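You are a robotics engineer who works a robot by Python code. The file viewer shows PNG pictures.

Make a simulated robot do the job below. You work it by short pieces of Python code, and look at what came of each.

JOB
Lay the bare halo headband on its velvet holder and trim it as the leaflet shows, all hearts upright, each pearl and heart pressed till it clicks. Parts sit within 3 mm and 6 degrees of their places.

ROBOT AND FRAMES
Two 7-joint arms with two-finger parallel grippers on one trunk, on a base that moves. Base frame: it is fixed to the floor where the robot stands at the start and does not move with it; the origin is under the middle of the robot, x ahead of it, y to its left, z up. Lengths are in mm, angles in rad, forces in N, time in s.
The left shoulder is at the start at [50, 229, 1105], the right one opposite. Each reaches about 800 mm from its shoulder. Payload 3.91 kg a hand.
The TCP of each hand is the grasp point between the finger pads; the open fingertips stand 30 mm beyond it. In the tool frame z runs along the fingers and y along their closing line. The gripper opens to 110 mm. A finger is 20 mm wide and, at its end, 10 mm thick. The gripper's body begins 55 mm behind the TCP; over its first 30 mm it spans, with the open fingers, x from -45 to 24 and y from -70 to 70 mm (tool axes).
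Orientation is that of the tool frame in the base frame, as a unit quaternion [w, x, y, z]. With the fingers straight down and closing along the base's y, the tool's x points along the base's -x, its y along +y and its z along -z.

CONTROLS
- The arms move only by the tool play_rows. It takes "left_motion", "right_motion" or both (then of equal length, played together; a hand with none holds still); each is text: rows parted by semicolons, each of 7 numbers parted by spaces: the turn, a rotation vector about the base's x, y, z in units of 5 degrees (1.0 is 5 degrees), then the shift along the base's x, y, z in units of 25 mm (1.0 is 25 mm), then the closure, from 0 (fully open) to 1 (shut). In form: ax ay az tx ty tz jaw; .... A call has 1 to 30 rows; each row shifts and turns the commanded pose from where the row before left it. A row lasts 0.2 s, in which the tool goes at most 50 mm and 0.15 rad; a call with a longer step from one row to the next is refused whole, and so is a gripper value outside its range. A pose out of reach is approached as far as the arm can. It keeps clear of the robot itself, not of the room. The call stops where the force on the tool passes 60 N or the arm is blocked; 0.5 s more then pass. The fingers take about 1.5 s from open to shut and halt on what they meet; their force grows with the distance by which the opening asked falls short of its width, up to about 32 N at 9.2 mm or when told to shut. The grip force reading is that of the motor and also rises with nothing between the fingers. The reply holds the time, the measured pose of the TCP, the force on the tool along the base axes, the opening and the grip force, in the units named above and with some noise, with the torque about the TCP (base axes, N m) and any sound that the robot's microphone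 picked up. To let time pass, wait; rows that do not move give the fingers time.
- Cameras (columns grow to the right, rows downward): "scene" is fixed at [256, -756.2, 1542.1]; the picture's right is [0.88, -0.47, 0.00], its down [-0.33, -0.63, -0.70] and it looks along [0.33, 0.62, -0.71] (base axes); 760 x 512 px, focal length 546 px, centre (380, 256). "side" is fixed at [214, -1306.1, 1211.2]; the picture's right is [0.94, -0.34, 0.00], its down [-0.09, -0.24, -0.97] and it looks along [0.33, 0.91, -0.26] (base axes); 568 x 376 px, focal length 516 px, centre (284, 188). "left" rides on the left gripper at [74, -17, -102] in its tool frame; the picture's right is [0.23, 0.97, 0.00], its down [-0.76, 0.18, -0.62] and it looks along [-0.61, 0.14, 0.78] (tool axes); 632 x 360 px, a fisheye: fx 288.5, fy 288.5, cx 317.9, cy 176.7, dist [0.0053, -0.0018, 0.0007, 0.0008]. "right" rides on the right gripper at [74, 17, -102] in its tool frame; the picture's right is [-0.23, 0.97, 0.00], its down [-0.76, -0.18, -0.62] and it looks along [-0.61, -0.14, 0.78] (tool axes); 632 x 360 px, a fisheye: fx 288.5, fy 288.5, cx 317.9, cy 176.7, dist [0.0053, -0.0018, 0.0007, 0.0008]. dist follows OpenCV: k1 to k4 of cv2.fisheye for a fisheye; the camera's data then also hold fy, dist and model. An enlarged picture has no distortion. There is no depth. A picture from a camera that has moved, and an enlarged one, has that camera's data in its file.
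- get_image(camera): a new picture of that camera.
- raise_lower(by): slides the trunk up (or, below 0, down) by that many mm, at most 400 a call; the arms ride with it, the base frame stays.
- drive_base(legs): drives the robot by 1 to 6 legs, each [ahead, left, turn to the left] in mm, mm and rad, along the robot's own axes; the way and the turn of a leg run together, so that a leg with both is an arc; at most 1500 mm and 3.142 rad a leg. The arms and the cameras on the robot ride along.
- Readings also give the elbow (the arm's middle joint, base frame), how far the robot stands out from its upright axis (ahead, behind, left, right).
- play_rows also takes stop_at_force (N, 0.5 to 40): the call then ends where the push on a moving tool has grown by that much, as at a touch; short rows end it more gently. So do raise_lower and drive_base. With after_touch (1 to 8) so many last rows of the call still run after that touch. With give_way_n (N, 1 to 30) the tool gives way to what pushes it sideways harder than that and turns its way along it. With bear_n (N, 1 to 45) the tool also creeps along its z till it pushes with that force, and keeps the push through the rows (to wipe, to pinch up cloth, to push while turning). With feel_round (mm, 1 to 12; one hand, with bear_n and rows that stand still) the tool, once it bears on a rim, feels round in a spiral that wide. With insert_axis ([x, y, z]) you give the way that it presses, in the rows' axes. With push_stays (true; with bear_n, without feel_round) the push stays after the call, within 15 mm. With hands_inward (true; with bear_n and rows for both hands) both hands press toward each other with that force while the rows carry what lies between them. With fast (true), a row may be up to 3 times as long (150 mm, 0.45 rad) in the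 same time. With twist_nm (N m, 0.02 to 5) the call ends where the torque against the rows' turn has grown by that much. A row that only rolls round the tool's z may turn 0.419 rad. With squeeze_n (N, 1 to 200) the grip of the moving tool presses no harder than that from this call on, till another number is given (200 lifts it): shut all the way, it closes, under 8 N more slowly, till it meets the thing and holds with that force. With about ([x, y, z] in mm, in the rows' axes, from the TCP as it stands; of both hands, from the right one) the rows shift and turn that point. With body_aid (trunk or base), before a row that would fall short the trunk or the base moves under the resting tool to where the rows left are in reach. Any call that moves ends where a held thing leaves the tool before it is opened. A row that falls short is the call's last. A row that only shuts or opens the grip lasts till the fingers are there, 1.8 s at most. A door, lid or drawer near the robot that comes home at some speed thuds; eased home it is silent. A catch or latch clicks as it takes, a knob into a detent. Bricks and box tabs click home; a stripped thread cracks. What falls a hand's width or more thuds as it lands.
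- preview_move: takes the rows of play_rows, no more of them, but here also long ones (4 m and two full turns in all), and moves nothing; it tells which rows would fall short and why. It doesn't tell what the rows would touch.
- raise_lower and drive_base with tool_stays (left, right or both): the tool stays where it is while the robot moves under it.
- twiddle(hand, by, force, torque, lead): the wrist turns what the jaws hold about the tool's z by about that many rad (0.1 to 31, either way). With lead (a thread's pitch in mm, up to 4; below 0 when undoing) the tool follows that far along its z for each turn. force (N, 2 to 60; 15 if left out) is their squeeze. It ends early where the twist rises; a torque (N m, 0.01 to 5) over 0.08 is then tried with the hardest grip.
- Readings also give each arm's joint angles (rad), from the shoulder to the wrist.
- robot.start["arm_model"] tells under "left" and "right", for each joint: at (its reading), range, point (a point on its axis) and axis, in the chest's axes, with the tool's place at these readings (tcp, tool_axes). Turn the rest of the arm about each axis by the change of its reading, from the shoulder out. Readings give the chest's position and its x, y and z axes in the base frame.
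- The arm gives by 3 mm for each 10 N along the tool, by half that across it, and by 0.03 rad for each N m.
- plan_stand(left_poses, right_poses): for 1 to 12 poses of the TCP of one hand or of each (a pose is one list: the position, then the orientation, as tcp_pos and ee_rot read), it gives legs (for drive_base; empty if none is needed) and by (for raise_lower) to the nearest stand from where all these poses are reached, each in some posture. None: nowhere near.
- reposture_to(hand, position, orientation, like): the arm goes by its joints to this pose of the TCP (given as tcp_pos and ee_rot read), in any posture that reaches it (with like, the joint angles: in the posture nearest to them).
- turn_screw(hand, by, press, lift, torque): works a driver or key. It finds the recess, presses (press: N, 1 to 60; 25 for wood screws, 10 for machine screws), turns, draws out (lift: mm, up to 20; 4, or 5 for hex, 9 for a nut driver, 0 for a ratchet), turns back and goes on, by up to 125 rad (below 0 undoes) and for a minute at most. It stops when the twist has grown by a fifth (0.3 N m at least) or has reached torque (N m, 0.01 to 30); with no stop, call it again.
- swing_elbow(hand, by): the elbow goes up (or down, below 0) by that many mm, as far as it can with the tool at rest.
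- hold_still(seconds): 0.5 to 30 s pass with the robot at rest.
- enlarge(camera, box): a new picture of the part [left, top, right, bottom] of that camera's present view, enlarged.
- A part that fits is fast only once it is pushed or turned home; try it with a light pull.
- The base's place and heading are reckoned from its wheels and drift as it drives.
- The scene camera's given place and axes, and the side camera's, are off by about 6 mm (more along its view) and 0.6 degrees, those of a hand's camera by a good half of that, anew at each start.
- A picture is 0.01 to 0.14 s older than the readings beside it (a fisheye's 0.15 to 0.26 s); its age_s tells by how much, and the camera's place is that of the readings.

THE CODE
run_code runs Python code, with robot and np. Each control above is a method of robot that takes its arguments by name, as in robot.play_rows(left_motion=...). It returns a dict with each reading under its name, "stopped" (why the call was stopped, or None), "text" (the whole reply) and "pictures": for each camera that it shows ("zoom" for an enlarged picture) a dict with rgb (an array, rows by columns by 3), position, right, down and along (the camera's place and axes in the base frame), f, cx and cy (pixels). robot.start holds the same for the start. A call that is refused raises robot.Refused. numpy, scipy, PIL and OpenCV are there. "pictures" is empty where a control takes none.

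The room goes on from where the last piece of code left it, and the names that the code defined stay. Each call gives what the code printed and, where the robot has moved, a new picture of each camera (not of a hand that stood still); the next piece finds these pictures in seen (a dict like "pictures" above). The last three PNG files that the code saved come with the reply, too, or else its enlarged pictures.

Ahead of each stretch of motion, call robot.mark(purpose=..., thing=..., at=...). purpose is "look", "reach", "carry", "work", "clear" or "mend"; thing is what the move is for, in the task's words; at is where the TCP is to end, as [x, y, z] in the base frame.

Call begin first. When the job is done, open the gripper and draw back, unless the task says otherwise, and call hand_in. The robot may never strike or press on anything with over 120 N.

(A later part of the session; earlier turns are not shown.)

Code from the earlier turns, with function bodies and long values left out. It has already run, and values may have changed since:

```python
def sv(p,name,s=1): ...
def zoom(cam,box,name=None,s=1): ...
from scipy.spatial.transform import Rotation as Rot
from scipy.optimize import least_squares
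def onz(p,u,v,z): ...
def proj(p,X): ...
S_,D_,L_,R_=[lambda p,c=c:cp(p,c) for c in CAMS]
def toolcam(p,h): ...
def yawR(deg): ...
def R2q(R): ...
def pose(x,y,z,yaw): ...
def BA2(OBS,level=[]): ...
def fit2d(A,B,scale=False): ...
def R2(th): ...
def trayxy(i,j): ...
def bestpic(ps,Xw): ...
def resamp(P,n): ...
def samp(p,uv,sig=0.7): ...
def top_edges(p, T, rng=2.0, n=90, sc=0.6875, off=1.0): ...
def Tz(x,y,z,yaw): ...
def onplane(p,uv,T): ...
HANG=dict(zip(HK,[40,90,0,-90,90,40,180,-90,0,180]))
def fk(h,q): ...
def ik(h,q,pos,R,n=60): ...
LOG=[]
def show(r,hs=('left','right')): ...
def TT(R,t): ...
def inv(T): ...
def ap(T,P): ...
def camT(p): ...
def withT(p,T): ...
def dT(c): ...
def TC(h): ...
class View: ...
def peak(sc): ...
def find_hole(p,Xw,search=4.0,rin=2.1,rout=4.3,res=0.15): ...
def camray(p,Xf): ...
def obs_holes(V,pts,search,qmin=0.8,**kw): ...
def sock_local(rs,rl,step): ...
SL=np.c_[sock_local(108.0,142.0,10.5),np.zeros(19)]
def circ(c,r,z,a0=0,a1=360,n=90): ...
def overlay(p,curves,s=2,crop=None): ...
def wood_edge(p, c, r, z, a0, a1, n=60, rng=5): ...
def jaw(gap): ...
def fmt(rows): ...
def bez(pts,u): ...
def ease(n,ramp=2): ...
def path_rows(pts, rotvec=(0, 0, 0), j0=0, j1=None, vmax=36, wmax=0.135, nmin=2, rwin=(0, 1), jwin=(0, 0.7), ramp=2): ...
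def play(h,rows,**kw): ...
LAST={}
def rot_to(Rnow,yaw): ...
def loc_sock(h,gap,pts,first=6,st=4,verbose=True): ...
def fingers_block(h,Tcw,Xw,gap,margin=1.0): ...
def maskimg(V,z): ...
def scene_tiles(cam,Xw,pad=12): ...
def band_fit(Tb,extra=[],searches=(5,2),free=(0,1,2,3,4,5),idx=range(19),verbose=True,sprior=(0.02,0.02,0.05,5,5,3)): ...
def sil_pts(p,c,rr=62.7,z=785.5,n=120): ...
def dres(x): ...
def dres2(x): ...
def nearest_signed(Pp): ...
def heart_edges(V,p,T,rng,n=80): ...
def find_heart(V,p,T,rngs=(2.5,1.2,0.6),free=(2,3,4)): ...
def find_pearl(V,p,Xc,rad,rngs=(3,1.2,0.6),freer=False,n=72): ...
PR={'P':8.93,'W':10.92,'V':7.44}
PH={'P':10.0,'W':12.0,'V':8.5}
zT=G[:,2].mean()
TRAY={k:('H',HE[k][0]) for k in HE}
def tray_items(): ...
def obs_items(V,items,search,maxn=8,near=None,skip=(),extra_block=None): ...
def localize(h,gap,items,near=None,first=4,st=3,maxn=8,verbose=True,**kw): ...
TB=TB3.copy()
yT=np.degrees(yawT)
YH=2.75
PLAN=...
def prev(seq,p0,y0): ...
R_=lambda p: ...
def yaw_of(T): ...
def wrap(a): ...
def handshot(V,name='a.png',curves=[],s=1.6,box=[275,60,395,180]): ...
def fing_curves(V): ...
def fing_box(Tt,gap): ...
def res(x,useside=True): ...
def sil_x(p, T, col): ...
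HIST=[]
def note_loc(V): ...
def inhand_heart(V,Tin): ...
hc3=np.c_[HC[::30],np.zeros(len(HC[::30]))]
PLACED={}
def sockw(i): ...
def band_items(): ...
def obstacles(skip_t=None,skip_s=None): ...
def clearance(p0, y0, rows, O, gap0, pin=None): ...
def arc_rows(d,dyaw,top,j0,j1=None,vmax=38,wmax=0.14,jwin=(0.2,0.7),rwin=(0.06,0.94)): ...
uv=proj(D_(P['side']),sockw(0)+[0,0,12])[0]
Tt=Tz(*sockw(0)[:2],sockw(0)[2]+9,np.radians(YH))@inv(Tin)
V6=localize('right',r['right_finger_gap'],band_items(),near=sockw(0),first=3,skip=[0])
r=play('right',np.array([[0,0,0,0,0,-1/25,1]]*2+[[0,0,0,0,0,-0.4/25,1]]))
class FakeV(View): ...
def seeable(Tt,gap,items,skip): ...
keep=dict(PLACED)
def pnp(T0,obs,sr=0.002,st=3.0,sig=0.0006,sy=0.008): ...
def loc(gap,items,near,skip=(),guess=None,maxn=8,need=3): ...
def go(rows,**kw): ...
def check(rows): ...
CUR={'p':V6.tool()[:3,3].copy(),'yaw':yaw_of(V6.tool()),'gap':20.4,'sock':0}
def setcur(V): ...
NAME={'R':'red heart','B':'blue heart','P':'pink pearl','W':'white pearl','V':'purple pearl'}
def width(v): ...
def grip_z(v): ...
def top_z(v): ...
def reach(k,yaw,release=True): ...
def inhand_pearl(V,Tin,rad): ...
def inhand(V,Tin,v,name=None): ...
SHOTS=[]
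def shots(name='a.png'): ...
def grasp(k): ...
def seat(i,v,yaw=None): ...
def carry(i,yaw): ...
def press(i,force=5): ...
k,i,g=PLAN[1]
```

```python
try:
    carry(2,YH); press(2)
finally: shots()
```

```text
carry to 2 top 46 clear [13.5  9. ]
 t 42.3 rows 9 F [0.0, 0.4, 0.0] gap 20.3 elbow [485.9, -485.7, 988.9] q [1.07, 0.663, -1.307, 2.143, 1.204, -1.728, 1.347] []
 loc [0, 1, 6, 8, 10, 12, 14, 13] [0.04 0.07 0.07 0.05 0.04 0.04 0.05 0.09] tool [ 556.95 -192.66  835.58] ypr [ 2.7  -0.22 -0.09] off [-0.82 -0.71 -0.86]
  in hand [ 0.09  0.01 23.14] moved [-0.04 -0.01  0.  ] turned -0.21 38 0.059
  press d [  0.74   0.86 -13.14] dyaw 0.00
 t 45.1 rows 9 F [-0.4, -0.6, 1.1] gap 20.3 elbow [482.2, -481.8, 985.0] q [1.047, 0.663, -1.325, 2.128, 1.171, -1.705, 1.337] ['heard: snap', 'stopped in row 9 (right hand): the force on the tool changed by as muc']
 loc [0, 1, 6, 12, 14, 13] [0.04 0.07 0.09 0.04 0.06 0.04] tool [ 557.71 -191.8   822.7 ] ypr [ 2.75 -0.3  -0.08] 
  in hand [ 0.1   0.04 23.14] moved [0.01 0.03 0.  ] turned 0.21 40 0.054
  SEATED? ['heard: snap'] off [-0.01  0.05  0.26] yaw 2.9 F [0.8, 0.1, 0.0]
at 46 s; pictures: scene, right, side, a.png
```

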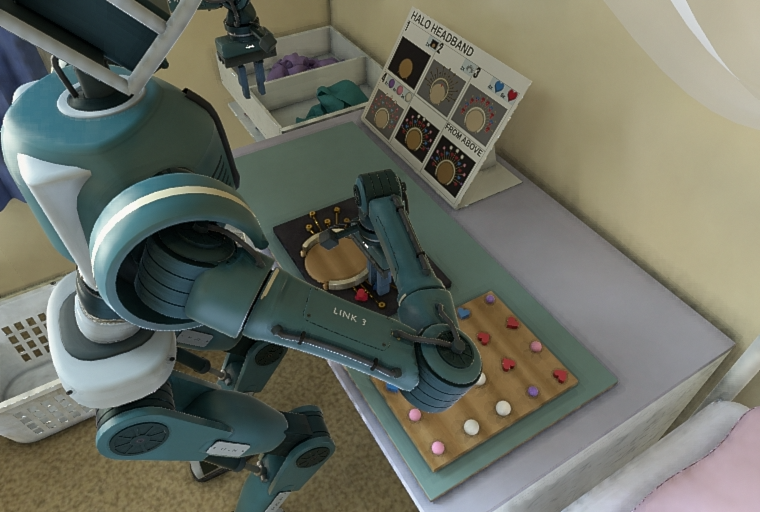

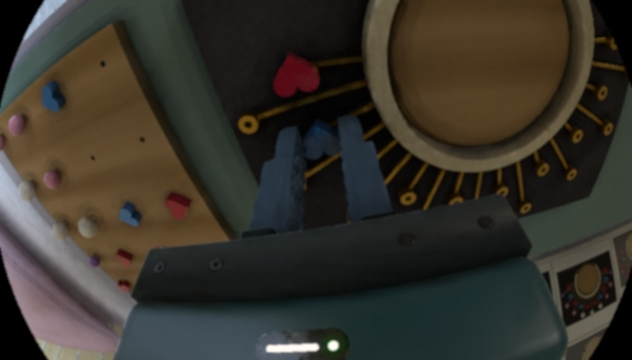

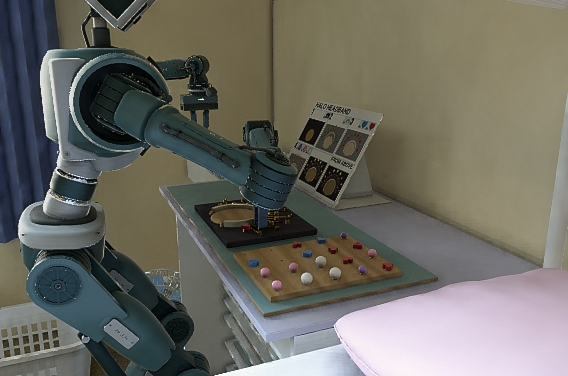

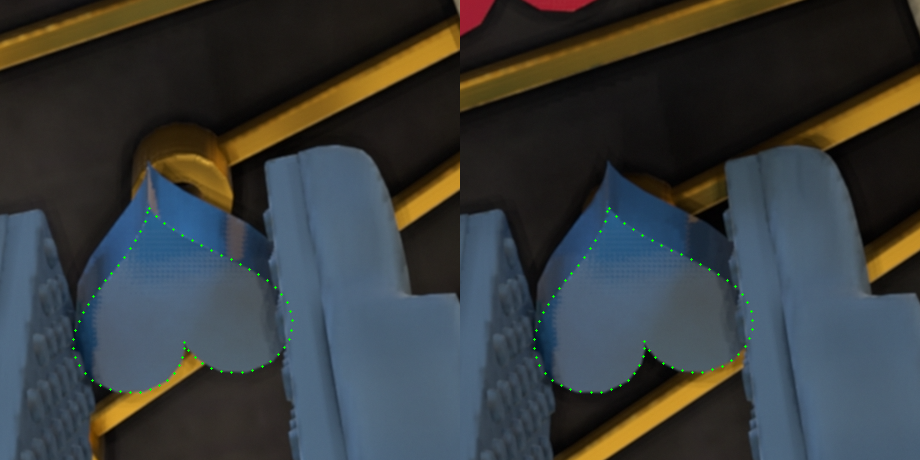

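```python
def cycle_heart(n):
    k,i,g=PLAN[n]; reach(k,yT+HANG[k]+g); grasp(k); carry(i,YH+(180 if g else 0)); press(i)
try: cycle_heart(2)
finally: shots()
```

```text
reach (2, 3) red heart top 42 clear [7.3 0. ] rise at 3 mm 21.0
 t 46.2 rows 1 F [-0.9, -0.1, 0.4] gap 27.5 elbow [482.2, -481.8, 985.0] q [1.047, 0.663, -1.325, 2.128, 1.171, -1.705, 1.337] []
 t 49.9 rows 16 F [-0.6, 0.0, -0.2] gap 32.5 elbow [416.5, -549.1, 996.7] q [0.899, 0.946, -1.077, 2.026, 1.206, -1.665, 2.489] []
 loc [(2, 3), (1, 3), (2, 2), (3, 3), (3, 2), (0, 3), (4, 3), (0, 2)] [0.02 0.04 0.06 0.03 0.08 0.1  0.11 0.04] tool [ 603.58 -310.96  822.19] ypr [-87.21   0.12  -0.1 ] off [0.29 0.57 0.35]
 t 51.5 rows 3 F [0.0, 0.5, 0.2] gap 20.4 elbow [413.1, -547.3, 990.2] q [0.874, 0.946, -1.091, 2.012, 1.18, -1.637, 2.477] []
 loc [(1, 3), (3, 3), (3, 2), (0, 3), (0, 2), (4, 2)] [0.07 0.02 0.02 0.07 0.05 0.07] tool [ 603.1  -312.21  808.53] ypr [-87.19   0.08  -0.16] off [-0.19 -0.68 -0.11]
  in hand [ 0.79  0.01 22.59] moved [ 0.14 -0.27  0.  ] turned 0.22 41 0.041
carry to 4 top 46 clear [13.7 16. ]
 t 55.7 rows 16 F [0.0, -0.2, -0.4] gap 20.4 elbow [500.2, -456.5, 988.1] q [1.091, 0.571, -1.29, 1.99, 1.204, -1.731, 1.281] []
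 loc [2, 3, 5, 1, 0, 8, 10, 9] [0.08 0.04 0.01 0.09 0.02 0.02 0.05 0.01] tool [ 592.2  -172.5   834.95] ypr [ 2.72 -0.1   0.21] off [-0.57 -0.21 -0.94]
  in hand [ 0.72 -0.01 22.59] moved [-0.06 -0.02 -0.  ] turned 0.16 39 0.044
  press d [  0.42   0.04 -13.06] dyaw 0.00
 t 58.6 rows 9 F [0.7, -0.5, -0.6] gap 20.4 elbow [497.6, -455.1, 982.0] q [1.07, 0.569, -1.306, 1.97, 1.176, -1.709, 1.269] ['heard: snap', 'stopped in row 9 (right hand): the force on the tool changed by as muc']
 loc [2, 3, 5, 1, 0, 8, 10, 12] [0.06 0.03 0.05 0.1  0.02 0.03 0.06 0.02] tool [ 592.79 -172.48  821.97] ypr [ 2.51 -0.08  0.15] 
  in hand [ 0.73 -0.   22.59] moved [ 0.01  0.01 -0.  ] turned 0.05 42 0.04
  SEATED? ['heard: snap'] off [ 0.14 -0.07  0.08] yaw 2.9 F [-0.1, 0.4, -0.1]
at 59 s; pictures: scene, right, side, a.png
```

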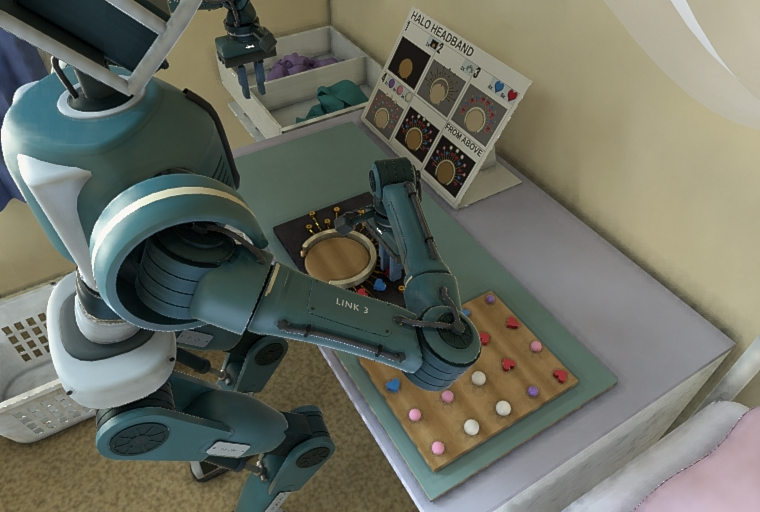

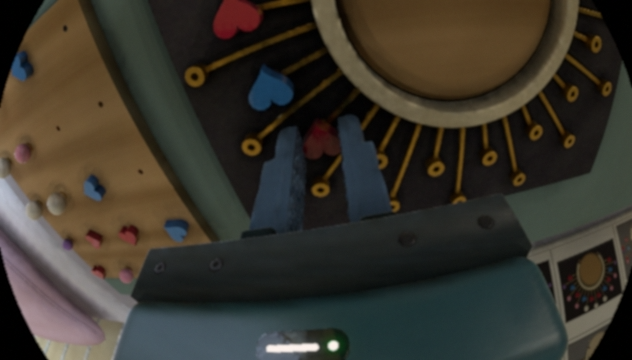

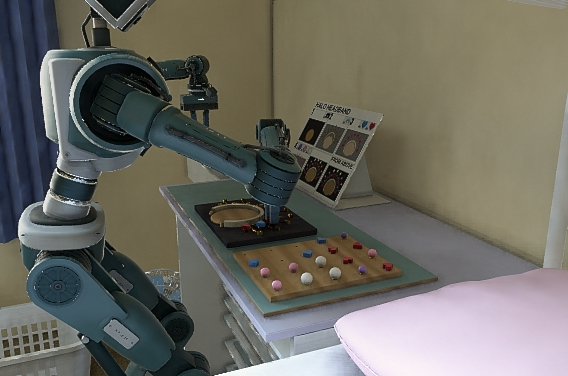

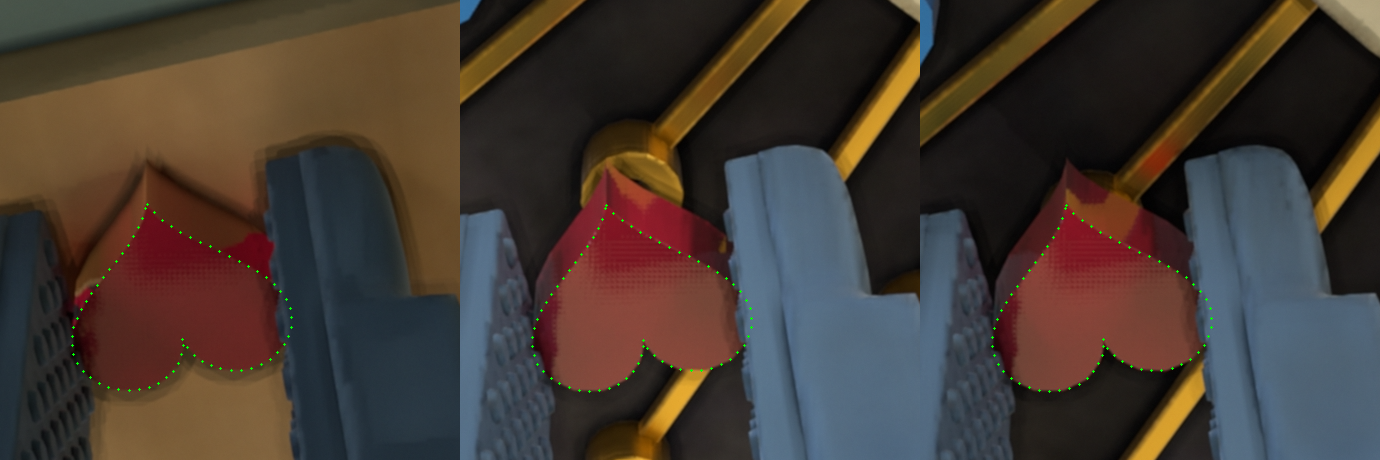

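```python
try: cycle_heart(3)
finally: shots()
```

```text
reach (0, 2) blue heart top 42 clear [9.2 0. ] rise at 3 mm 16.9
 t 59.6 rows 1 F [0.0, 1.0, 0.1] gap 27.7 elbow [497.6, -455.1, 982.0] q [1.07, 0.567, -1.306, 1.97, 1.178, -1.709, 1.269] []
 t 63.2 rows 16 F [0.4, -0.1, 0.1] gap 32.4 elbow [304.1, -613.8, 1081.6] q [0.937, 1.447, -1.311, 2.416, 1.244, -1.386, -0.641] []
 loc [(0, 2), (0, 1), (1, 2), (0, 3), (1, 1), (2, 2), (2, 3), (2, 1)] [0.03 0.03 0.14 0.05 0.01 0.02 0.09 0.04] tool [ 486.33 -375.6   822.26] ypr [93.1  -0.07  0.18] off [-0.02  1.68  0.42]
 t 65.0 rows 3 F [-0.2, -0.1, 0.5] gap 20.2 elbow [305.0, -611.1, 1072.5] q [0.909, 1.438, -1.33, 2.391, 1.204, -1.354, -0.642] []
 loc [(0, 1), (1, 2), (1, 1), (2, 2), (2, 3), (2, 1), (2, 0), (3, 2)] [0.03 0.14 0.02 0.02 0.11 0.02 0.03 0.03] tool [ 486.92 -377.67  808.65] ypr [93.07 -0.06  0.19] off [ 0.58 -0.39  0.01]
  in hand [-0.29  0.09 22.71] moved [ 0.1  -0.39 -0.  ] turned 0.32 44 0.048
carry to 6 top 46 clear [ 8.9 16. ]
 t 69.1 rows 16 F [-1.0, 0.2, 1.2] gap 20.2 elbow [516.9, -426.8, 980.8] q [1.11, 0.457, -1.279, 1.854, 1.19, -1.744, 1.253] []
 loc [8, 3, 9, 10, 2, 12, 1, 11] [0.01 0.02 0.03 0.06 0.02 0.01 0.04 0.04] tool [ 615.91 -144.63  835.79] ypr [ 2.51 -0.23  0.22] off [-0.7  -2.5  -0.22]
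  in hand [-0.32  0.05 22.71] moved [-0.02 -0.03 -0.  ] turned 0.43 42 0.053
  press d [  0.56   2.47 -13.78] dyaw 0.00
 t 72.0 rows 9 F [0.0, -0.3, 1.1] gap 20.2 elbow [515.4, -422.8, 978.0] q [1.089, 0.447, -1.295, 1.833, 1.164, -1.723, 1.244] ['heard: snap', 'stopped in row 9 (right hand): the force on the tool changed by as muc']
 loc [8, 4, 3, 9, 10, 2, 12, 1] [0.04 0.12 0.   0.03 0.07 0.04 0.04 0.11] tool [ 616.52 -142.14  822.4 ] ypr [ 2.04 -0.13  0.27] 
  in hand [-0.32  0.09 22.71] moved [-0.    0.04  0.  ] turned -0.33 40 0.055
  SEATED? ['heard: snap'] off [-0.03  0.02  0.39] yaw 2.2 F [0.0, 0.1, 0.3]
at 72 s; pictures: scene, right, side, a.png
```

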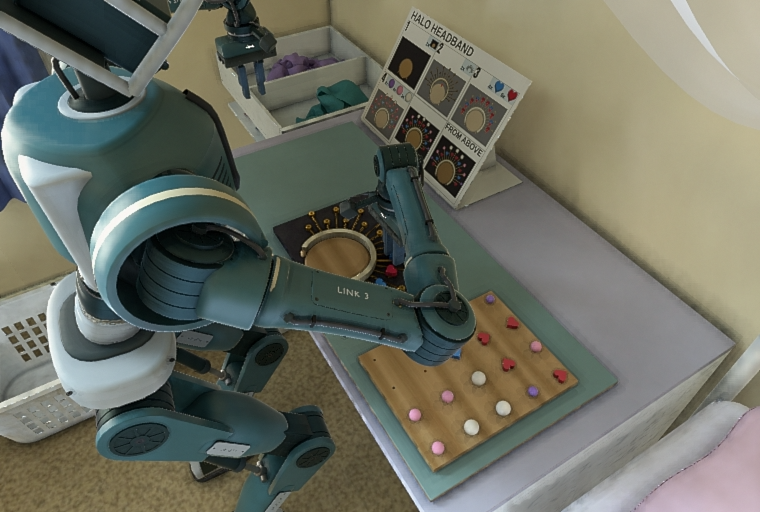

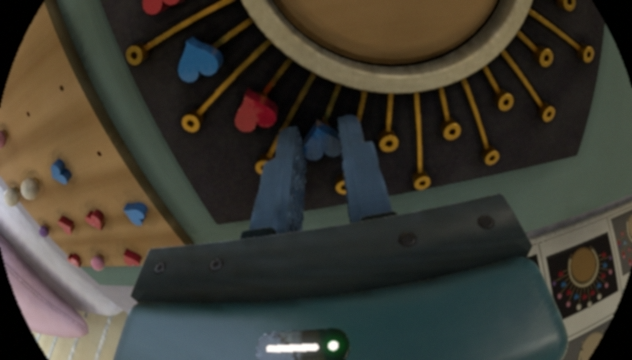

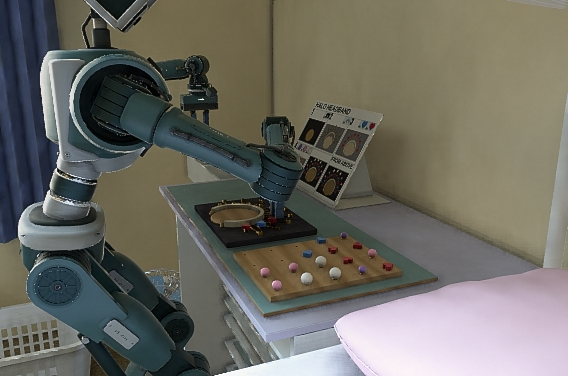

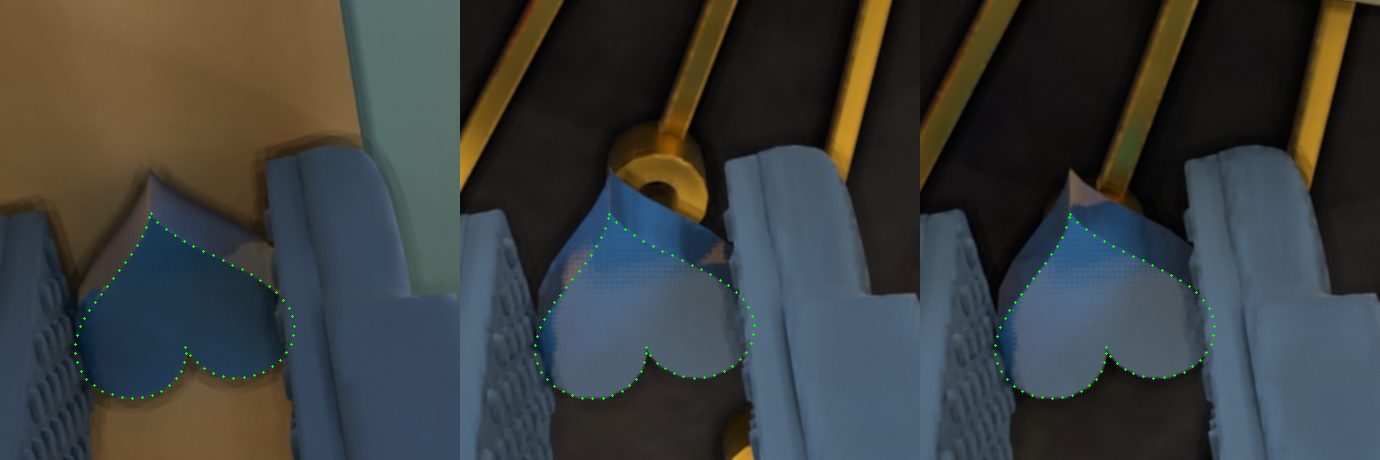

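```python
try: cycle_heart(4)
finally: shots()
```

```text
reach (4, 0) red heart top 42 clear [4.4 0.6] rise at 3 mm 12.5
 t 73.0 rows 1 F [0.5, -0.1, -0.3] gap 27.5 elbow [516.2, -421.9, 976.3] q [1.093, 0.442, -1.297, 1.826, 1.166, -1.73, 1.244] []
 t 76.3 rows 14 F [-0.2, 0.7, -0.3] gap 32.1 elbow [435.3, -547.4, 1027.1] q [1.1, 0.946, -1.114, 1.278, 1.297, -1.555, 0.211] []
 loc [(4, 0), (4, 1), (3, 0), (3, 1), (4, 2), (4, 3)] [0.03 0.06 0.01 0.   0.08 0.04] tool [ 731.96 -484.71  821.77] ypr [3.31 0.13 0.15] off [ 0.07  0.78 -0.07]
 t 78.2 rows 3 F [-0.2, 0.1, 1.0] gap 20.3 elbow [434.5, -546.3, 1019.3] q [1.075, 0.937, -1.117, 1.262, 1.288, -1.527, 0.215] []
 loc [(4, 1), (3, 0), (3, 1), (4, 2)] [0.06 0.03 0.04 0.04] tool [ 731.83 -485.36  808.4 ] ypr [2.74 0.15 0.11] off [-0.06  0.13 -0.24]
  in hand [-0.24  0.04 22.46] moved [-0.12  0.21  0.  ] turned -0.08 41 0.053
carry to 8 top 46 clear [ 7.6 29. ]
 t 85.0 rows 29 F [-0.2, -0.2, 0.0] gap 20.3 elbow [544.3, -394.0, 1015.0] q [1.264, 0.349, -1.445, 1.728, 1.29, -1.628, -1.84] []
 loc [6, 10, 7, 9, 5, 11, 12, 4] [0.09 0.02 0.09 0.06 0.08 0.06 0.06 0.05] tool [ 627.68 -105.39  835.86] ypr [-177.77    0.04   -0.14] off [-1.83 -0.88  0.1 ]
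  in hand [-0.29  0.05 22.46] moved [-0.05  0.02 -0.  ] turned -0.11 41 0.05
  press d [  1.91   0.78 -14.1 ] dyaw 0.67
 t 87.8 rows 9 F [-0.3, 0.0, 0.9] gap 20.3 elbow [541.2, -392.5, 1010.3] q [1.244, 0.342, -1.461, 1.703, 1.267, -1.606, -1.862] ['heard: snap', 'stopped in row 9 (right hand): the force on the tool changed by as muc']
 loc [6, 10, 7, 9, 5, 11, 12, 4] [0.1  0.01 0.12 0.05 0.09 0.05 0.05 0.07] tool [ 629.4  -104.56  821.72] ypr [-177.59    0.06   -0.09] 
  in hand [-0.27  0.03 22.46] moved [ 0.02 -0.02 -0.  ] turned -0.31 42 0.053
  SEATED? ['heard: snap'] off [-0.17  0.03 -0.03] yaw 2.0 F [-0.5, -0.4, 0.5]
at 88 s; pictures: scene, right, side, a.png
```

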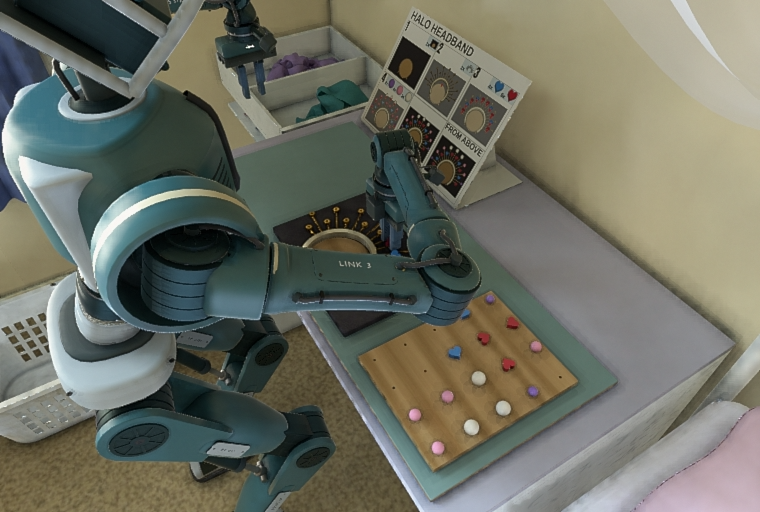

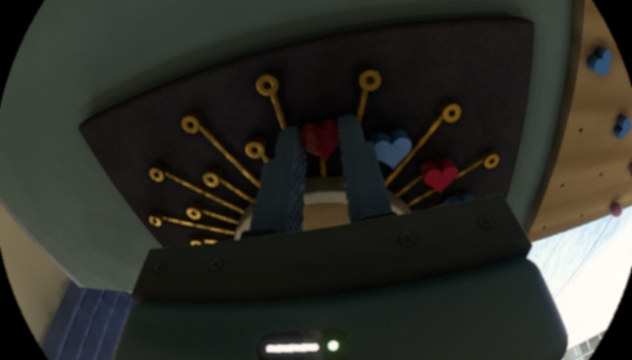

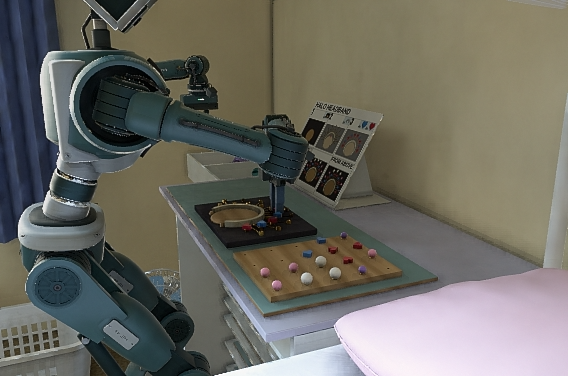

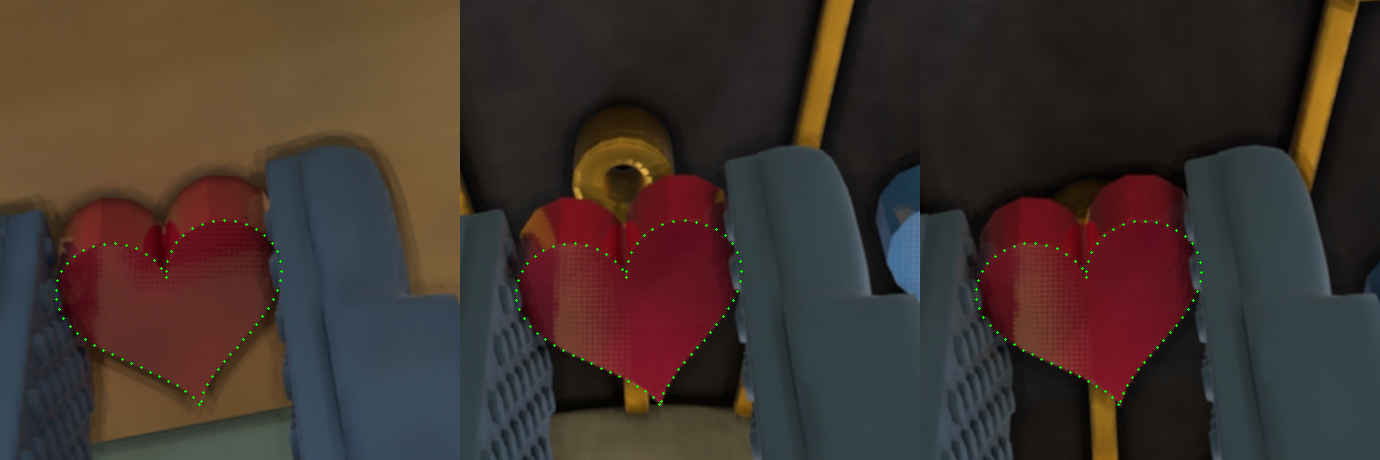

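```python
import inspect
def reach(k,yaw,extra=6.2):
    v=TRAY[k]; gp=np.r_[trayxy(*k),grip_z(v)]; hov=np.r_[gp[:2],top_z(v)+30+6]; g1=width(v)+11; g0=CUR['gap']+extra
    d=hov-CUR['p']; O=obstacles(k,CUR['sock']); own=PLACED[CUR['sock']]; owntop=sockw(CUR['sock'])[2]+top_z(own)-zT
    for top in (42,48,54,60,66):
        rows=arc_rows(d,yaw-CUR['yaw'],top,jaw(g0),jaw(g1) if abs(g1-g0)>3.2 else jaw(g0),jwin=(0.3,0.3001))
        cum=np.cumsum(rows[:,3:6]*25,0); hz=np.interp(1.5,np.r_[0,np.linalg.norm(cum[:,:2],axis=1)],np.r_[0,cum[:,2]])
        cl0=clearance(CUR['p'],CUR['yaw'],rows,O,g0); cl=clearance(CUR['p']+cum[1],CUR['yaw']+5*rows[:2,2].sum(),rows[2:],O,g0)
        if cl[0]>=8 and CUR['p'][2]+hz-30>owntop+2: break
    print('reach',k,NAME[v[1]],'top',top,'clear',cl0,cl,'over own top by',round(CUR['p'][2]+hz-30-owntop,1))
    check(rows)
    robot.mark(purpose='clear',thing=CUR.get('thing','red heart'),at=CUR['p'].round(1).tolist())
    r=go(np.array([[0,0,0,0,0,0,jaw(g0)]]))
    if r['right_finger_gap']<g0-2: raise RuntimeError('fingers not open')
    robot.mark(purpose='reach',thing=NAME[v[1]],at=gp.round(1).tolist())
    r=go(rows); CUR.update(p=hov,yaw=yaw,gap=(1-rows[-1,6])*110,thing=NAME[v[1]])
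    if r['stopped']: raise RuntimeError(r['stopped'])
    robot.hold_still(seconds=0.5)
def arc_rows(d,dyaw,top,j0,j1=None,vmax=38,wmax=0.145,jwin=(0.2,0.7),rwin=(0.03,0.97)):
    # a straight lift of 14 mm, then one arc
    d=np.array(d,float)-[0,0,14]; top=top-14
    rows=path_rows([[0,0,top*0.9],[0,0,top*1.1],[d[0],d[1],top*1.1],[d[0],d[1],max(top*0.9,d[2]+15)],d],rotvec=[0,0,np.radians(dyaw)],j0=j0,j1=j1,vmax=vmax,wmax=wmax,rwin=rwin,jwin=jwin,ramp=2)
    return np.vstack([[0,0,0,0,0,5/25,j0],[0,0,0,0,0,9/25,j0],rows])
print(CUR['yaw'])
try: cycle_heart(5)
finally: shots()
```

```text
182.40724642458554
reach (3, 2) red heart top 66 clear [1.7 0.8] [6.6 0. ] over own top by 20.3
 t 88.9 rows 1 F [-0.1, -0.1, 0.4] gap 26.2 elbow [540.8, -393.3, 1010.0] q [1.244, 0.339, -1.461, 1.7, 1.267, -1.606, -1.862] []
 t 92.0 rows 13 F [0.2, -0.5, -0.1] gap 32.6 elbow [432.2, -556.6, 1039.1] q [1.196, 0.993, -1.358, 1.752, 1.354, -1.501, -2.466] []
 loc [(3, 2), (2, 2), (3, 3), (4, 2), (3, 1), (4, 1), (2, 1), (4, 3)] [0.03 0.05 0.04 0.03 0.07 0.03 0.02 0.02] tool [ 667.56 -366.18  822.06] ypr [-176.15    0.05   -0.12] off [1.43 2.36 0.22]
 t 93.9 rows 3 F [0.3, 0.2, 1.2] gap 20.3 elbow [428.0, -554.4, 1036.0] q [1.171, 0.993, -1.367, 1.742, 1.339, -1.475, -2.459] []
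 loc [(2, 2), (3, 3), (4, 2), (3, 1), (4, 1), (4, 3)] [0.07 0.02 0.03 0.08 0.02 0.01] tool [ 666.2  -368.33  808.86] ypr [-176.98   -0.08   -0.13] off [0.07 0.21 0.22]
  in hand [-0.1   0.08 22.92] moved [-0.05 -0.18  0.  ] turned 0.03 43 0.075
carry to 10 top 46 clear [ 9.1 28. ]
 t 100.3 rows 28 F [-0.2, -0.6, -0.7] gap 20.3 elbow [541.2, -347.5, 980.2] q [1.136, 0.202, -1.297, 1.635, 1.15, -1.759, 1.279] []
 loc [12, 8, 7, 13, 6, 14, 4, 15] [0.08 0.04 0.02 0.04 0.03 0.03 0.03 0.08] tool [628.02 -67.33 835.29] ypr [ 1.98 -0.1   0.22] off [ 0.63 -2.03 -0.93]
  in hand [-0.13  0.05 22.92] moved [-0.03 -0.02  0.  ] turned -0.02 39 0.052
  press d [ -0.67   1.86 -13.07] dyaw 1.00
 t 103.3 rows 9 F [0.3, -0.6, -0.2] gap 20.3 elbow [534.2, -352.5, 974.6] q [1.117, 0.201, -1.314, 1.627, 1.129, -1.738, 1.26] ['heard: snap', 'stopped in row 9 (right hand): the force on the tool changed by as muc']
 loc [12, 8, 7, 13, 6, 14, 4, 15] [0.08 0.05 0.05 0.03 0.04 0.03 0.02 0.07] tool [627.5  -65.42 822.33] ypr [ 2.88 -0.03  0.15] 
  in hand [-0.11  0.05 22.92] moved [ 0.02  0.   -0.  ] turned 0.10 39 0.064
  SEATED? ['heard: snap'] off [ 0.09 -0.02  0.11] yaw 2.8 F [-0.1, 0.5, 0.0]
at 104 s; pictures: scene, right, side, a.png
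```

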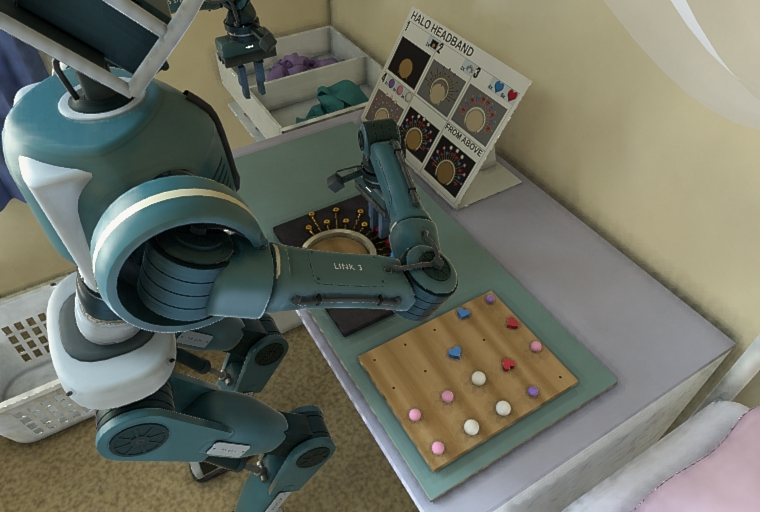

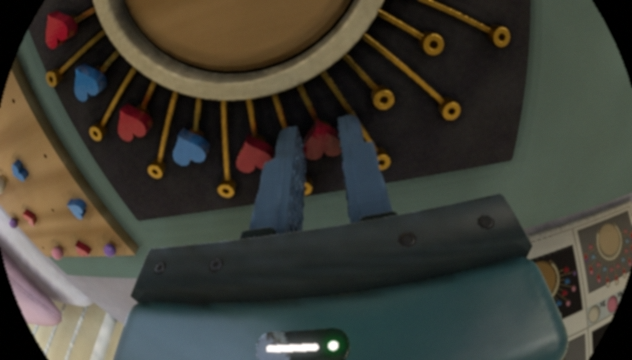

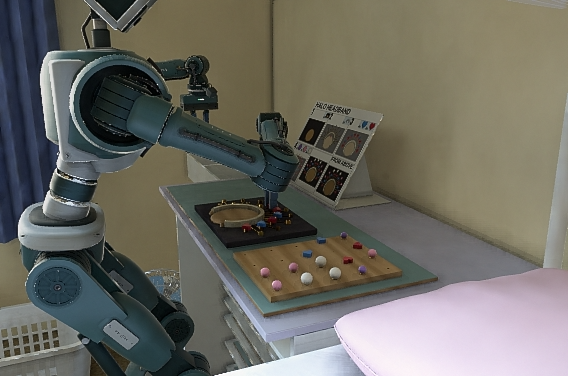

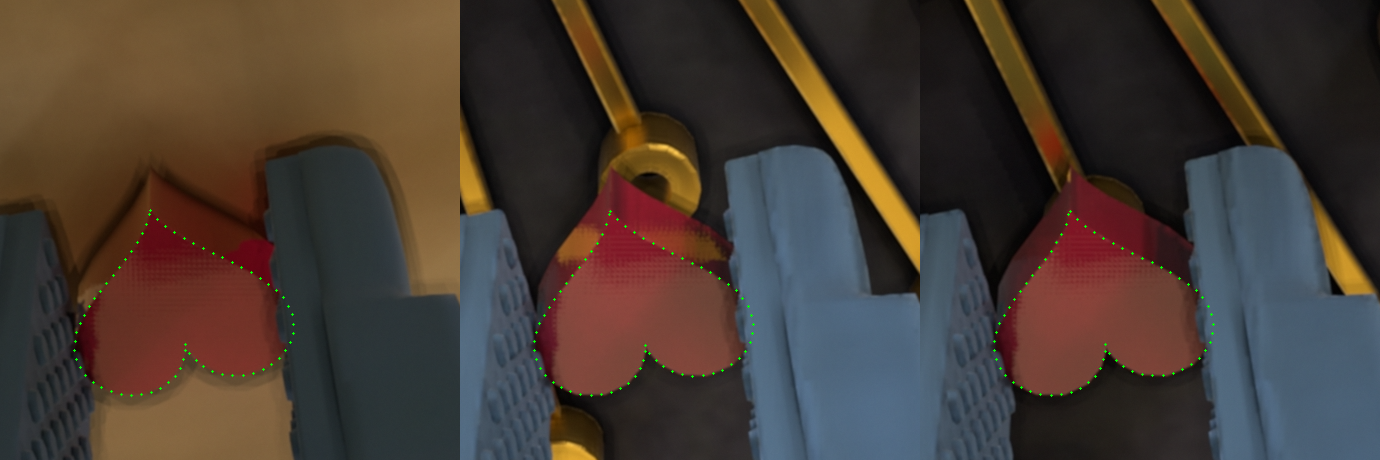

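```python
Hs=np.array([np.r_[h[0],h[2],h[3],np.degrees(h[1][2])] for h in HIST]); tr=Hs[:,4]<-270
print(Hs[tr].round(1)); print(Hs[~tr].round(1)); print(Hs[tr,:3].mean(0),Hs[~tr,:3].mean(0))
print([ (l['time_s'],l['chest position']) for l in LOG[-8:]])
```

```text
[[   2.2    2.7   -3.2  525.1 -433.9  986.8   -0.1   -0.1]
 [   4.3    1.5   -1.9  548.3 -376.8  882.6    2.5   -0. ]
 [   5.4    2.2   -2.3  546.9 -374.1  822.9    3.    -0.1]
 [   3.4    2.9   -2.4  547.4 -375.   807.6    3.    -0.1]
 [   3.5    2.3   -3.9  484.4 -317.3  821.7   42.6   -0.1]
 [   4.2    2.2   -2.2  483.6 -317.3  809.1   42.6   -0.2]
 [   3.9    1.5   -3.3  603.6 -311.   822.2  -87.2   -0.1]
 [   3.5    2.2   -3.2  603.1 -312.2  808.5  -87.2   -0.1]
 [   3.4    1.3   -3.4  486.3 -375.6  822.3   93.1   -0.1]
 [   2.8    1.    -2.8  486.9 -377.7  808.7   93.1   -0.2]
 [   3.2    1.5   -2.3  732.  -484.7  821.8    3.3   -0.2]
 [   3.1    1.2   -3.   731.8 -485.4  808.4    2.7   -0.2]
 [   2.5    0.6   -3.6  667.6 -366.2  822.1 -176.2   -0.1]
 [   3.7    0.8   -3.4  666.2 -368.3  808.9 -177.    -0.1]]
[[   3.3    2.6   -4.1  519.1 -197.   836.4    3.5    0. ]
 [   2.6    0.9   -3.   556.9 -192.7  835.6    2.7   -0.2]
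 [   3.8    2.3   -2.9  557.7 -191.8  822.7    2.8   -0.2]
 [   3.4    0.8   -2.8  592.2 -172.5  834.9    2.7   -0.1]
 [   3.     0.7   -3.4  592.8 -172.5  822.     2.5   -0.4]
 [   3.1    1.1   -3.6  615.9 -144.6  835.8    2.5   -0.3]
 [   3.4    0.6   -3.9  616.5 -142.1  822.4    2.    -0.8]
 [   3.3   -0.4   -3.   627.7 -105.4  835.9 -177.8   -0.7]
 [   2.1   -0.8   -3.4  629.4 -104.6  821.7 -177.6   -1.1]
 [   3.2    1.8   -2.2  628.   -67.3  835.3    2.    -1.1]
 [   3.3    2.    -3.1  627.5  -65.4  822.3    2.9   -1.1]]
[ 3.5   1.7  -2.91] [ 3.15  1.05 -3.22]
[(78.2, [207.2, -76.8, 1107.9]), (85.0, [207.2, -77.6, 1104.2]), (87.8, [207.2, -77.6, 1104.1]), (88.9, [207.2, -77.7, 1104.2]), (92.0, [207.8, -77.9, 1104.0]), (93.9, [207.8, -77.9, 1104.0]), (100.3, [207.3, -78.1, 1105.5]), (103.3, [207.2, -78.0, 1105.5])]
at 104 s; pictures: none, as the robot has not moved
```

```python
def band_now(show_=None):
    p=scene_tiles('scene',ap(TB,SL),14); T=TB.copy(); items=band_items(); out=None
    for se in (4,1.5):
        A_,B_,ids=[],[],[]
        for i,(kind,Xw,a) in items.items():
            Xl=ap(inv(TB),Xw); Xp=ap(T,Xl)
            if kind=='hole':
                Xf,q=find_hole(p,Xp,se,res=0.2)
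                if q<0.8: continue
            elif kind=='heart':
                Tf,n,me=find_heart(None,p,Tz(*Xp,a),rngs=(min(se,3),1.2,.6))
                if Tf is None or n<40 or me>0.12: continue
                Xf=Tf[:3,3]
            else:
                Xf,n,me,_=find_pearl(None,p,Xp,a,rngs=(se,1.2,.6))
                if Xf is None or n<45 or me>0.1: continue
                Xf=onz(p,*proj(p,Xf)[0],Xp[2])
            A_.append(Xl[:2]);B_.append(Xf[:2]);ids.append(i)
        if len(ids)<3: print('band hidden'); return None
        th,t,k_,e=fit2d(np.array(A_),np.array(B_)); T=Tz(*t,TB[2,3],th)
    ideal=ap(Tz(522.0,-89.85,TB[2,3],np.radians(2.8)),SL); dev=np.linalg.norm(ap(T,SL)-ideal,axis=1)
    print('band',ids,np.linalg.norm(e,axis=1).round(2),'centre',t,'yaw %.2f'%np.degrees(th),'max dev %.2f'%dev.max())
    if show_: sv(p,show_,1.5)
    return T
Tb=band_now('a.png'); print(ap(Tb,SL)[:,:2]-ap(TB,SL)[:,:2])
zoom('side',[200,195,300,245],'b.png',2)
```

```text
band [12, 13, 14, 15, 16, 17, 18] [0.17 0.1  0.07 0.04 0.06 0.16 0.14] centre [522.3  -89.32] yaw 3.51 max dev 2.36
[[ 1.62  0.44]
 [ 2.11  0.83]
 [ 1.52  1.04]
 [ 1.85  1.58]
 [ 1.22  1.56]
 [ 1.33  2.19]
 [ 0.75  1.95]
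 [ 0.63  2.57]
 [ 0.17  2.13]
 [-0.16  2.67]
 [-0.44  2.1 ]
 [-0.94  2.48]
 [-0.99  1.85]
 [-1.6   2.03]
 [-1.42  1.42]
 [-2.05  1.37]
 [-1.67  0.87]
 [-2.23  0.59]
 [-1.7   0.26]]
at 104 s; pictures: a.png, b.png
```

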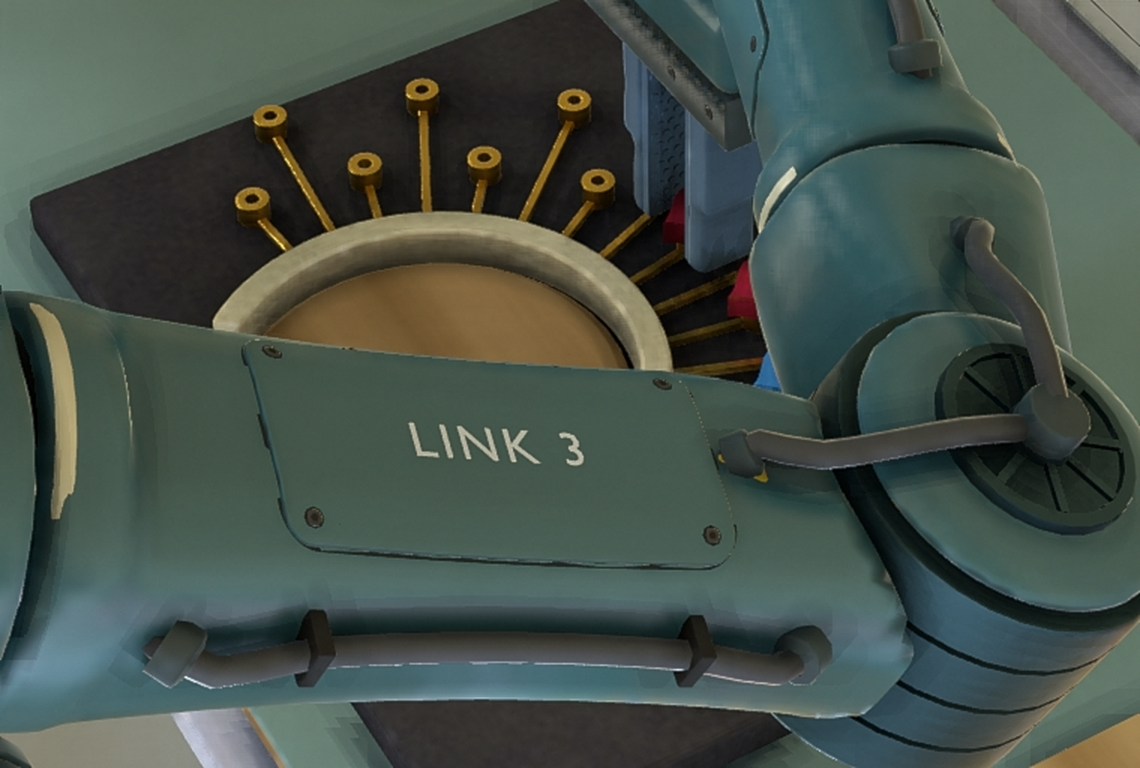

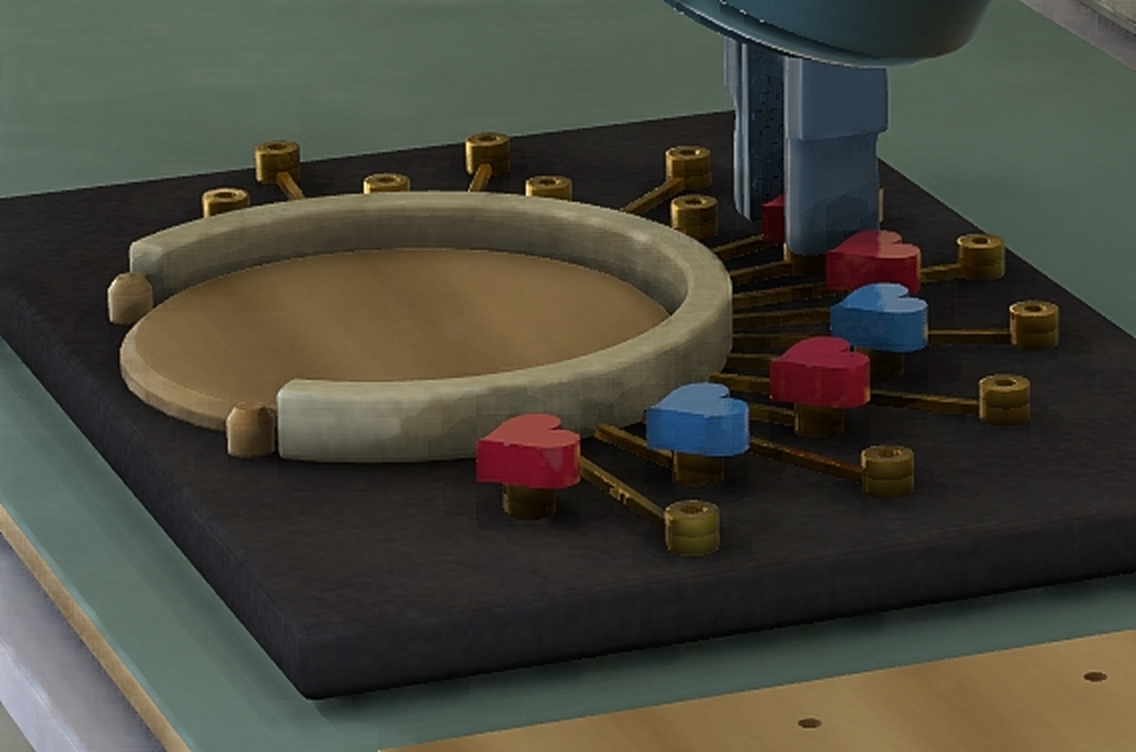

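```python
IDEAL=Tz(522.0,-89.85,TB[2,3],np.radians(2.8))
def update_band(T,cur_in_band):
    global TB,YH
    M=T@inv(TB); dth=np.degrees(np.arctan2(M[1,0],M[0,0]))
    if cur_in_band: CUR['p']=ap(M,CUR['p']); CUR['yaw']+=dth
    for i,v in PLACED.items():
        if v[0]=='H': PLACED[i]=(v[0],v[1],v[2]+dth)
    TB=T.copy(); YH=0.5*(2.8+np.degrees(np.arctan2(T[1,0],T[0,0])))
update_band(Tb,True)
def reach(k,yaw,extra=6.2):
    v=TRAY[k]; gp=np.r_[trayxy(*k),grip_z(v)]; hov=np.r_[gp[:2],top_z(v)+30+6]; g1=width(v)+11; g0=CUR['gap']+extra
    d=hov-CUR['p']; O=obstacles(k,CUR['sock']); own=PLACED[CUR['sock']]; owntop=sockw(CUR['sock'])[2]+top_z(own)-zT
    for top in (42,48,54,60,66):
        rows=arc_rows(d,yaw-CUR['yaw'],top,jaw(g0),jaw(g1) if abs(g1-g0)>3.2 else jaw(g0),jwin=(0.3,0.3001))
        cum=np.cumsum(rows[:,3:6]*25,0); hz=np.interp(1.5,np.r_[0,np.linalg.norm(cum[:,:2],axis=1)],np.r_[0,cum[:,2]])
        cl0=clearance(CUR['p'],CUR['yaw'],rows,O,g0); cl=clearance(CUR['p']+cum[1],CUR['yaw']+5*rows[:2,2].sum(),rows[2:],O,g0)
        if (cl[0]>=8 or cl[1]<0.3) and CUR['p'][2]+hz-30>owntop+2: break
    print('reach',k,NAME[v[1]],'top',top,'clear',cl0,cl,'over own top by',round(CUR['p'][2]+hz-30-owntop,1))
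    check(rows)
    robot.mark(purpose='clear',thing=CUR.get('thing','red heart'),at=CUR['p'].round(1).tolist())
    r=go(np.array([[0,0,0,0,0,0,jaw(g0)]]))
    if r['right_finger_gap']<g0-2: raise RuntimeError('fingers not open')
    robot.mark(purpose='reach',thing=NAME[v[1]],at=gp.round(1).tolist())
    r=go(rows); CUR.update(p=hov,yaw=yaw,gap=(1-rows[-1,6])*110,thing=NAME[v[1]])
    if r['stopped']: raise RuntimeError(r['stopped'])
    robot.hold_still(seconds=0.5)
    T=band_now()
    if T is not None and np.abs(ap(T,SL)-ap(TB,SL)).max()<3: update_band(T,False)
def press(i,force=4,bias=0.3):
    v=CUR['part']; V=loc(width(v)-1,band_items(),sockw(i),skip=[i],guess=CUR['p']); setcur(V)
    CUR['Tin']=inhand(V,CUR['Tin'],v); Tt=seat(i,v,CUR['yaw'])
    dy=wrap(yaw_of(Tt)-CUR['yaw']) if v[0]=='H' else 0
    if abs(dy)<0.8: dy=0
    Rn=Rot.from_euler('z',dy,degrees=True).as_matrix()@V.tool()[:3,:3]
    tipin=CUR['Tin'][:3,3]+[0,0,(9 if v[0]=='H' else PH[v[1]])+3]
    b=ap(IDEAL,SL[i])-sockw(i); b*=min(0.5,bias/max(np.linalg.norm(b),1e-6))
    d=(sockw(i)+b-[0,0,3])-Rn@tipin-CUR['p']; print('  press d',d,'dyaw %.2f'%dy,'bias',b[:2])
    rest=-d[2]+4.5-5; n=int(np.ceil(rest/2.0))
    rows=np.array([[0,0,dy/5,d[0]/25,d[1]/25,-2.5/25,1],[0,0,0,0,0,-2.5/25,1]]+[[0,0,0,0,0,-rest/n/25,1]]*n)
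    robot.mark(purpose='work',thing='press the '+NAME[v[1]]+' till it clicks',at=(CUR['p']+d).round(1).tolist())
    r=go(rows,stop_at_force=force); tgt=CUR['p']+d; CUR.update(p=tgt,yaw=CUR['yaw']+dy,sock=i)
    heard=[l for l in r['text'].split('\n') if l.startswith('heard')]
    r2=robot.hold_still(seconds=0.5); heard+=[l for l in r2['text'].split('\n') if l.startswith('heard')]
    print('  heard',heard)
    V=loc(width(v)-1,band_items(),sockw(i),skip=[i],guess=None,need=2); setcur(V); T=inhand(V,CUR['Tin'],v); CUR['V']=V
    Tp=V.tool()@T; off=Tp[:3,3]-sockw(i)-[0,0,9 if v[0]=='H' else PH[v[1]]]; yw=np.degrees(np.arctan2(Tp[1,0],Tp[0,0]))
    print('  SEATED?',heard,'off',off,'yaw %.1f'%yw if v[0]=='H' else '','F',r2['right_ft_force'])
    if not any('snap' in h or 'click' in h for h in heard) or abs(off[2])>1.0: raise RuntimeError('no click')
    PLACED[i]=(v[0],v[1],yw); CUR['part']=None
try: cycle_heart(6)
finally: shots()
```

```text
reach (2, 2) blue heart top 42 clear [3.5 0.8] [7.8 0. ] over own top by 15.9
 t 104.4 rows 1 F [-0.4, 0.2, -0.3] gap 26.5 elbow [534.2, -352.5, 974.6] q [1.117, 0.201, -1.314, 1.627, 1.129, -1.738, 1.26] []
 t 108.0 rows 16 F [-0.2, 0.2, 0.2] gap 32.5 elbow [387.6, -579.1, 1046.5] q [1.098, 1.145, -1.316, 1.99, 1.323, -1.487, -0.796] []
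band [1, 3, 4, 5, 6, 7, 8, 9, 10, 11, 12, 13, 14, 15, 16, 17, 18] [0.13 0.14 0.2  0.22 0.16 0.25 0.17 0.23 0.2  0.2  0.04 0.06 0.09 0.16 0.25 0.33 0.41] centre [522.69 -89.6 ] yaw 3.64 max dev 2.81
 loc [(2, 2), (2, 1), (2, 3), (3, 2), (1, 2), (3, 1), (1, 3), (1, 1)] [0.01 0.03 0.02 0.04 0.13 0.01 0.05 0.03] tool [ 607.23 -372.87  820.95] ypr [92.95  0.06  0.04] off [ 1.03 -1.41 -0.89]
 t 109.8 rows 3 F [-0.3, 0.0, -0.2] gap 20.7 elbow [389.9, -581.1, 1041.6] q [1.075, 1.136, -1.326, 1.984, 1.299, -1.463, -0.785] []
 loc [(2, 1), (3, 2), (1, 2), (3, 1), (1, 3), (1, 1), (4, 2), (0, 2)] [0.05 0.06 0.1  0.01 0.09 0.04 0.04 0.06] tool [ 605.88 -370.56  808.98] ypr [92.9   0.04  0.05] off [-0.32  0.89  0.34]
  in hand [ 0.8   0.01 23.04] moved [-0.09  0.31  0.  ] turned 0.07 44 0.046
carry to 12 top 46 clear [ 7.9 16. ]
 t 113.9 rows 16 F [0.4, -0.1, 0.0] gap 20.7 elbow [544.7, -319.8, 988.0] q [1.169, 0.105, -1.347, 1.599, 1.171, -1.742, 1.356] []
 loc [14, 11, 13, 15, 8, 6, 7, 5] [0.08 0.01 0.02 0.09 0.06 0.03 0.02 0.07] tool [611.93 -26.5  836.91] ypr [ 3.35 -0.07  0.39] off [0.1  0.93 0.57]
  in hand [ 0.77  0.03 23.04] moved [-0.03  0.02 -0.  ] turned -0.00 40 0.066
  press d [ -0.13  -1.46 -14.57] dyaw 0.00 bias [ 0.04 -0.3 ]
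 t 116.8 rows 10 F [0.5, -0.6, 0.8] gap 20.7 elbow [540.3, -321.2, 978.9] q [1.147, 0.112, -1.365, 1.595, 1.148, -1.719, 1.347] ['heard: snap', 'stopped in row 10 (right hand): the force on the tool changed by as mu']
  heard ['heard: snap']
 loc [14, 11, 13, 15, 6, 7, 5, 2] [0.07 0.04 0.01 0.09 0.06 0.01 0.02 0.03] tool [612.04 -27.56 822.28] ypr [ 3.68 -0.02  0.27] 
  in hand [ 0.77  0.01 23.04] moved [-0.01 -0.02 -0.  ] turned 0.26 42 0.05
  SEATED? ['heard: snap'] off [ 0.27 -0.05 -0.06] yaw 3.9 F [0.7, -0.1, 0.8]
at 117 s; pictures: scene, right, side, a.png
```

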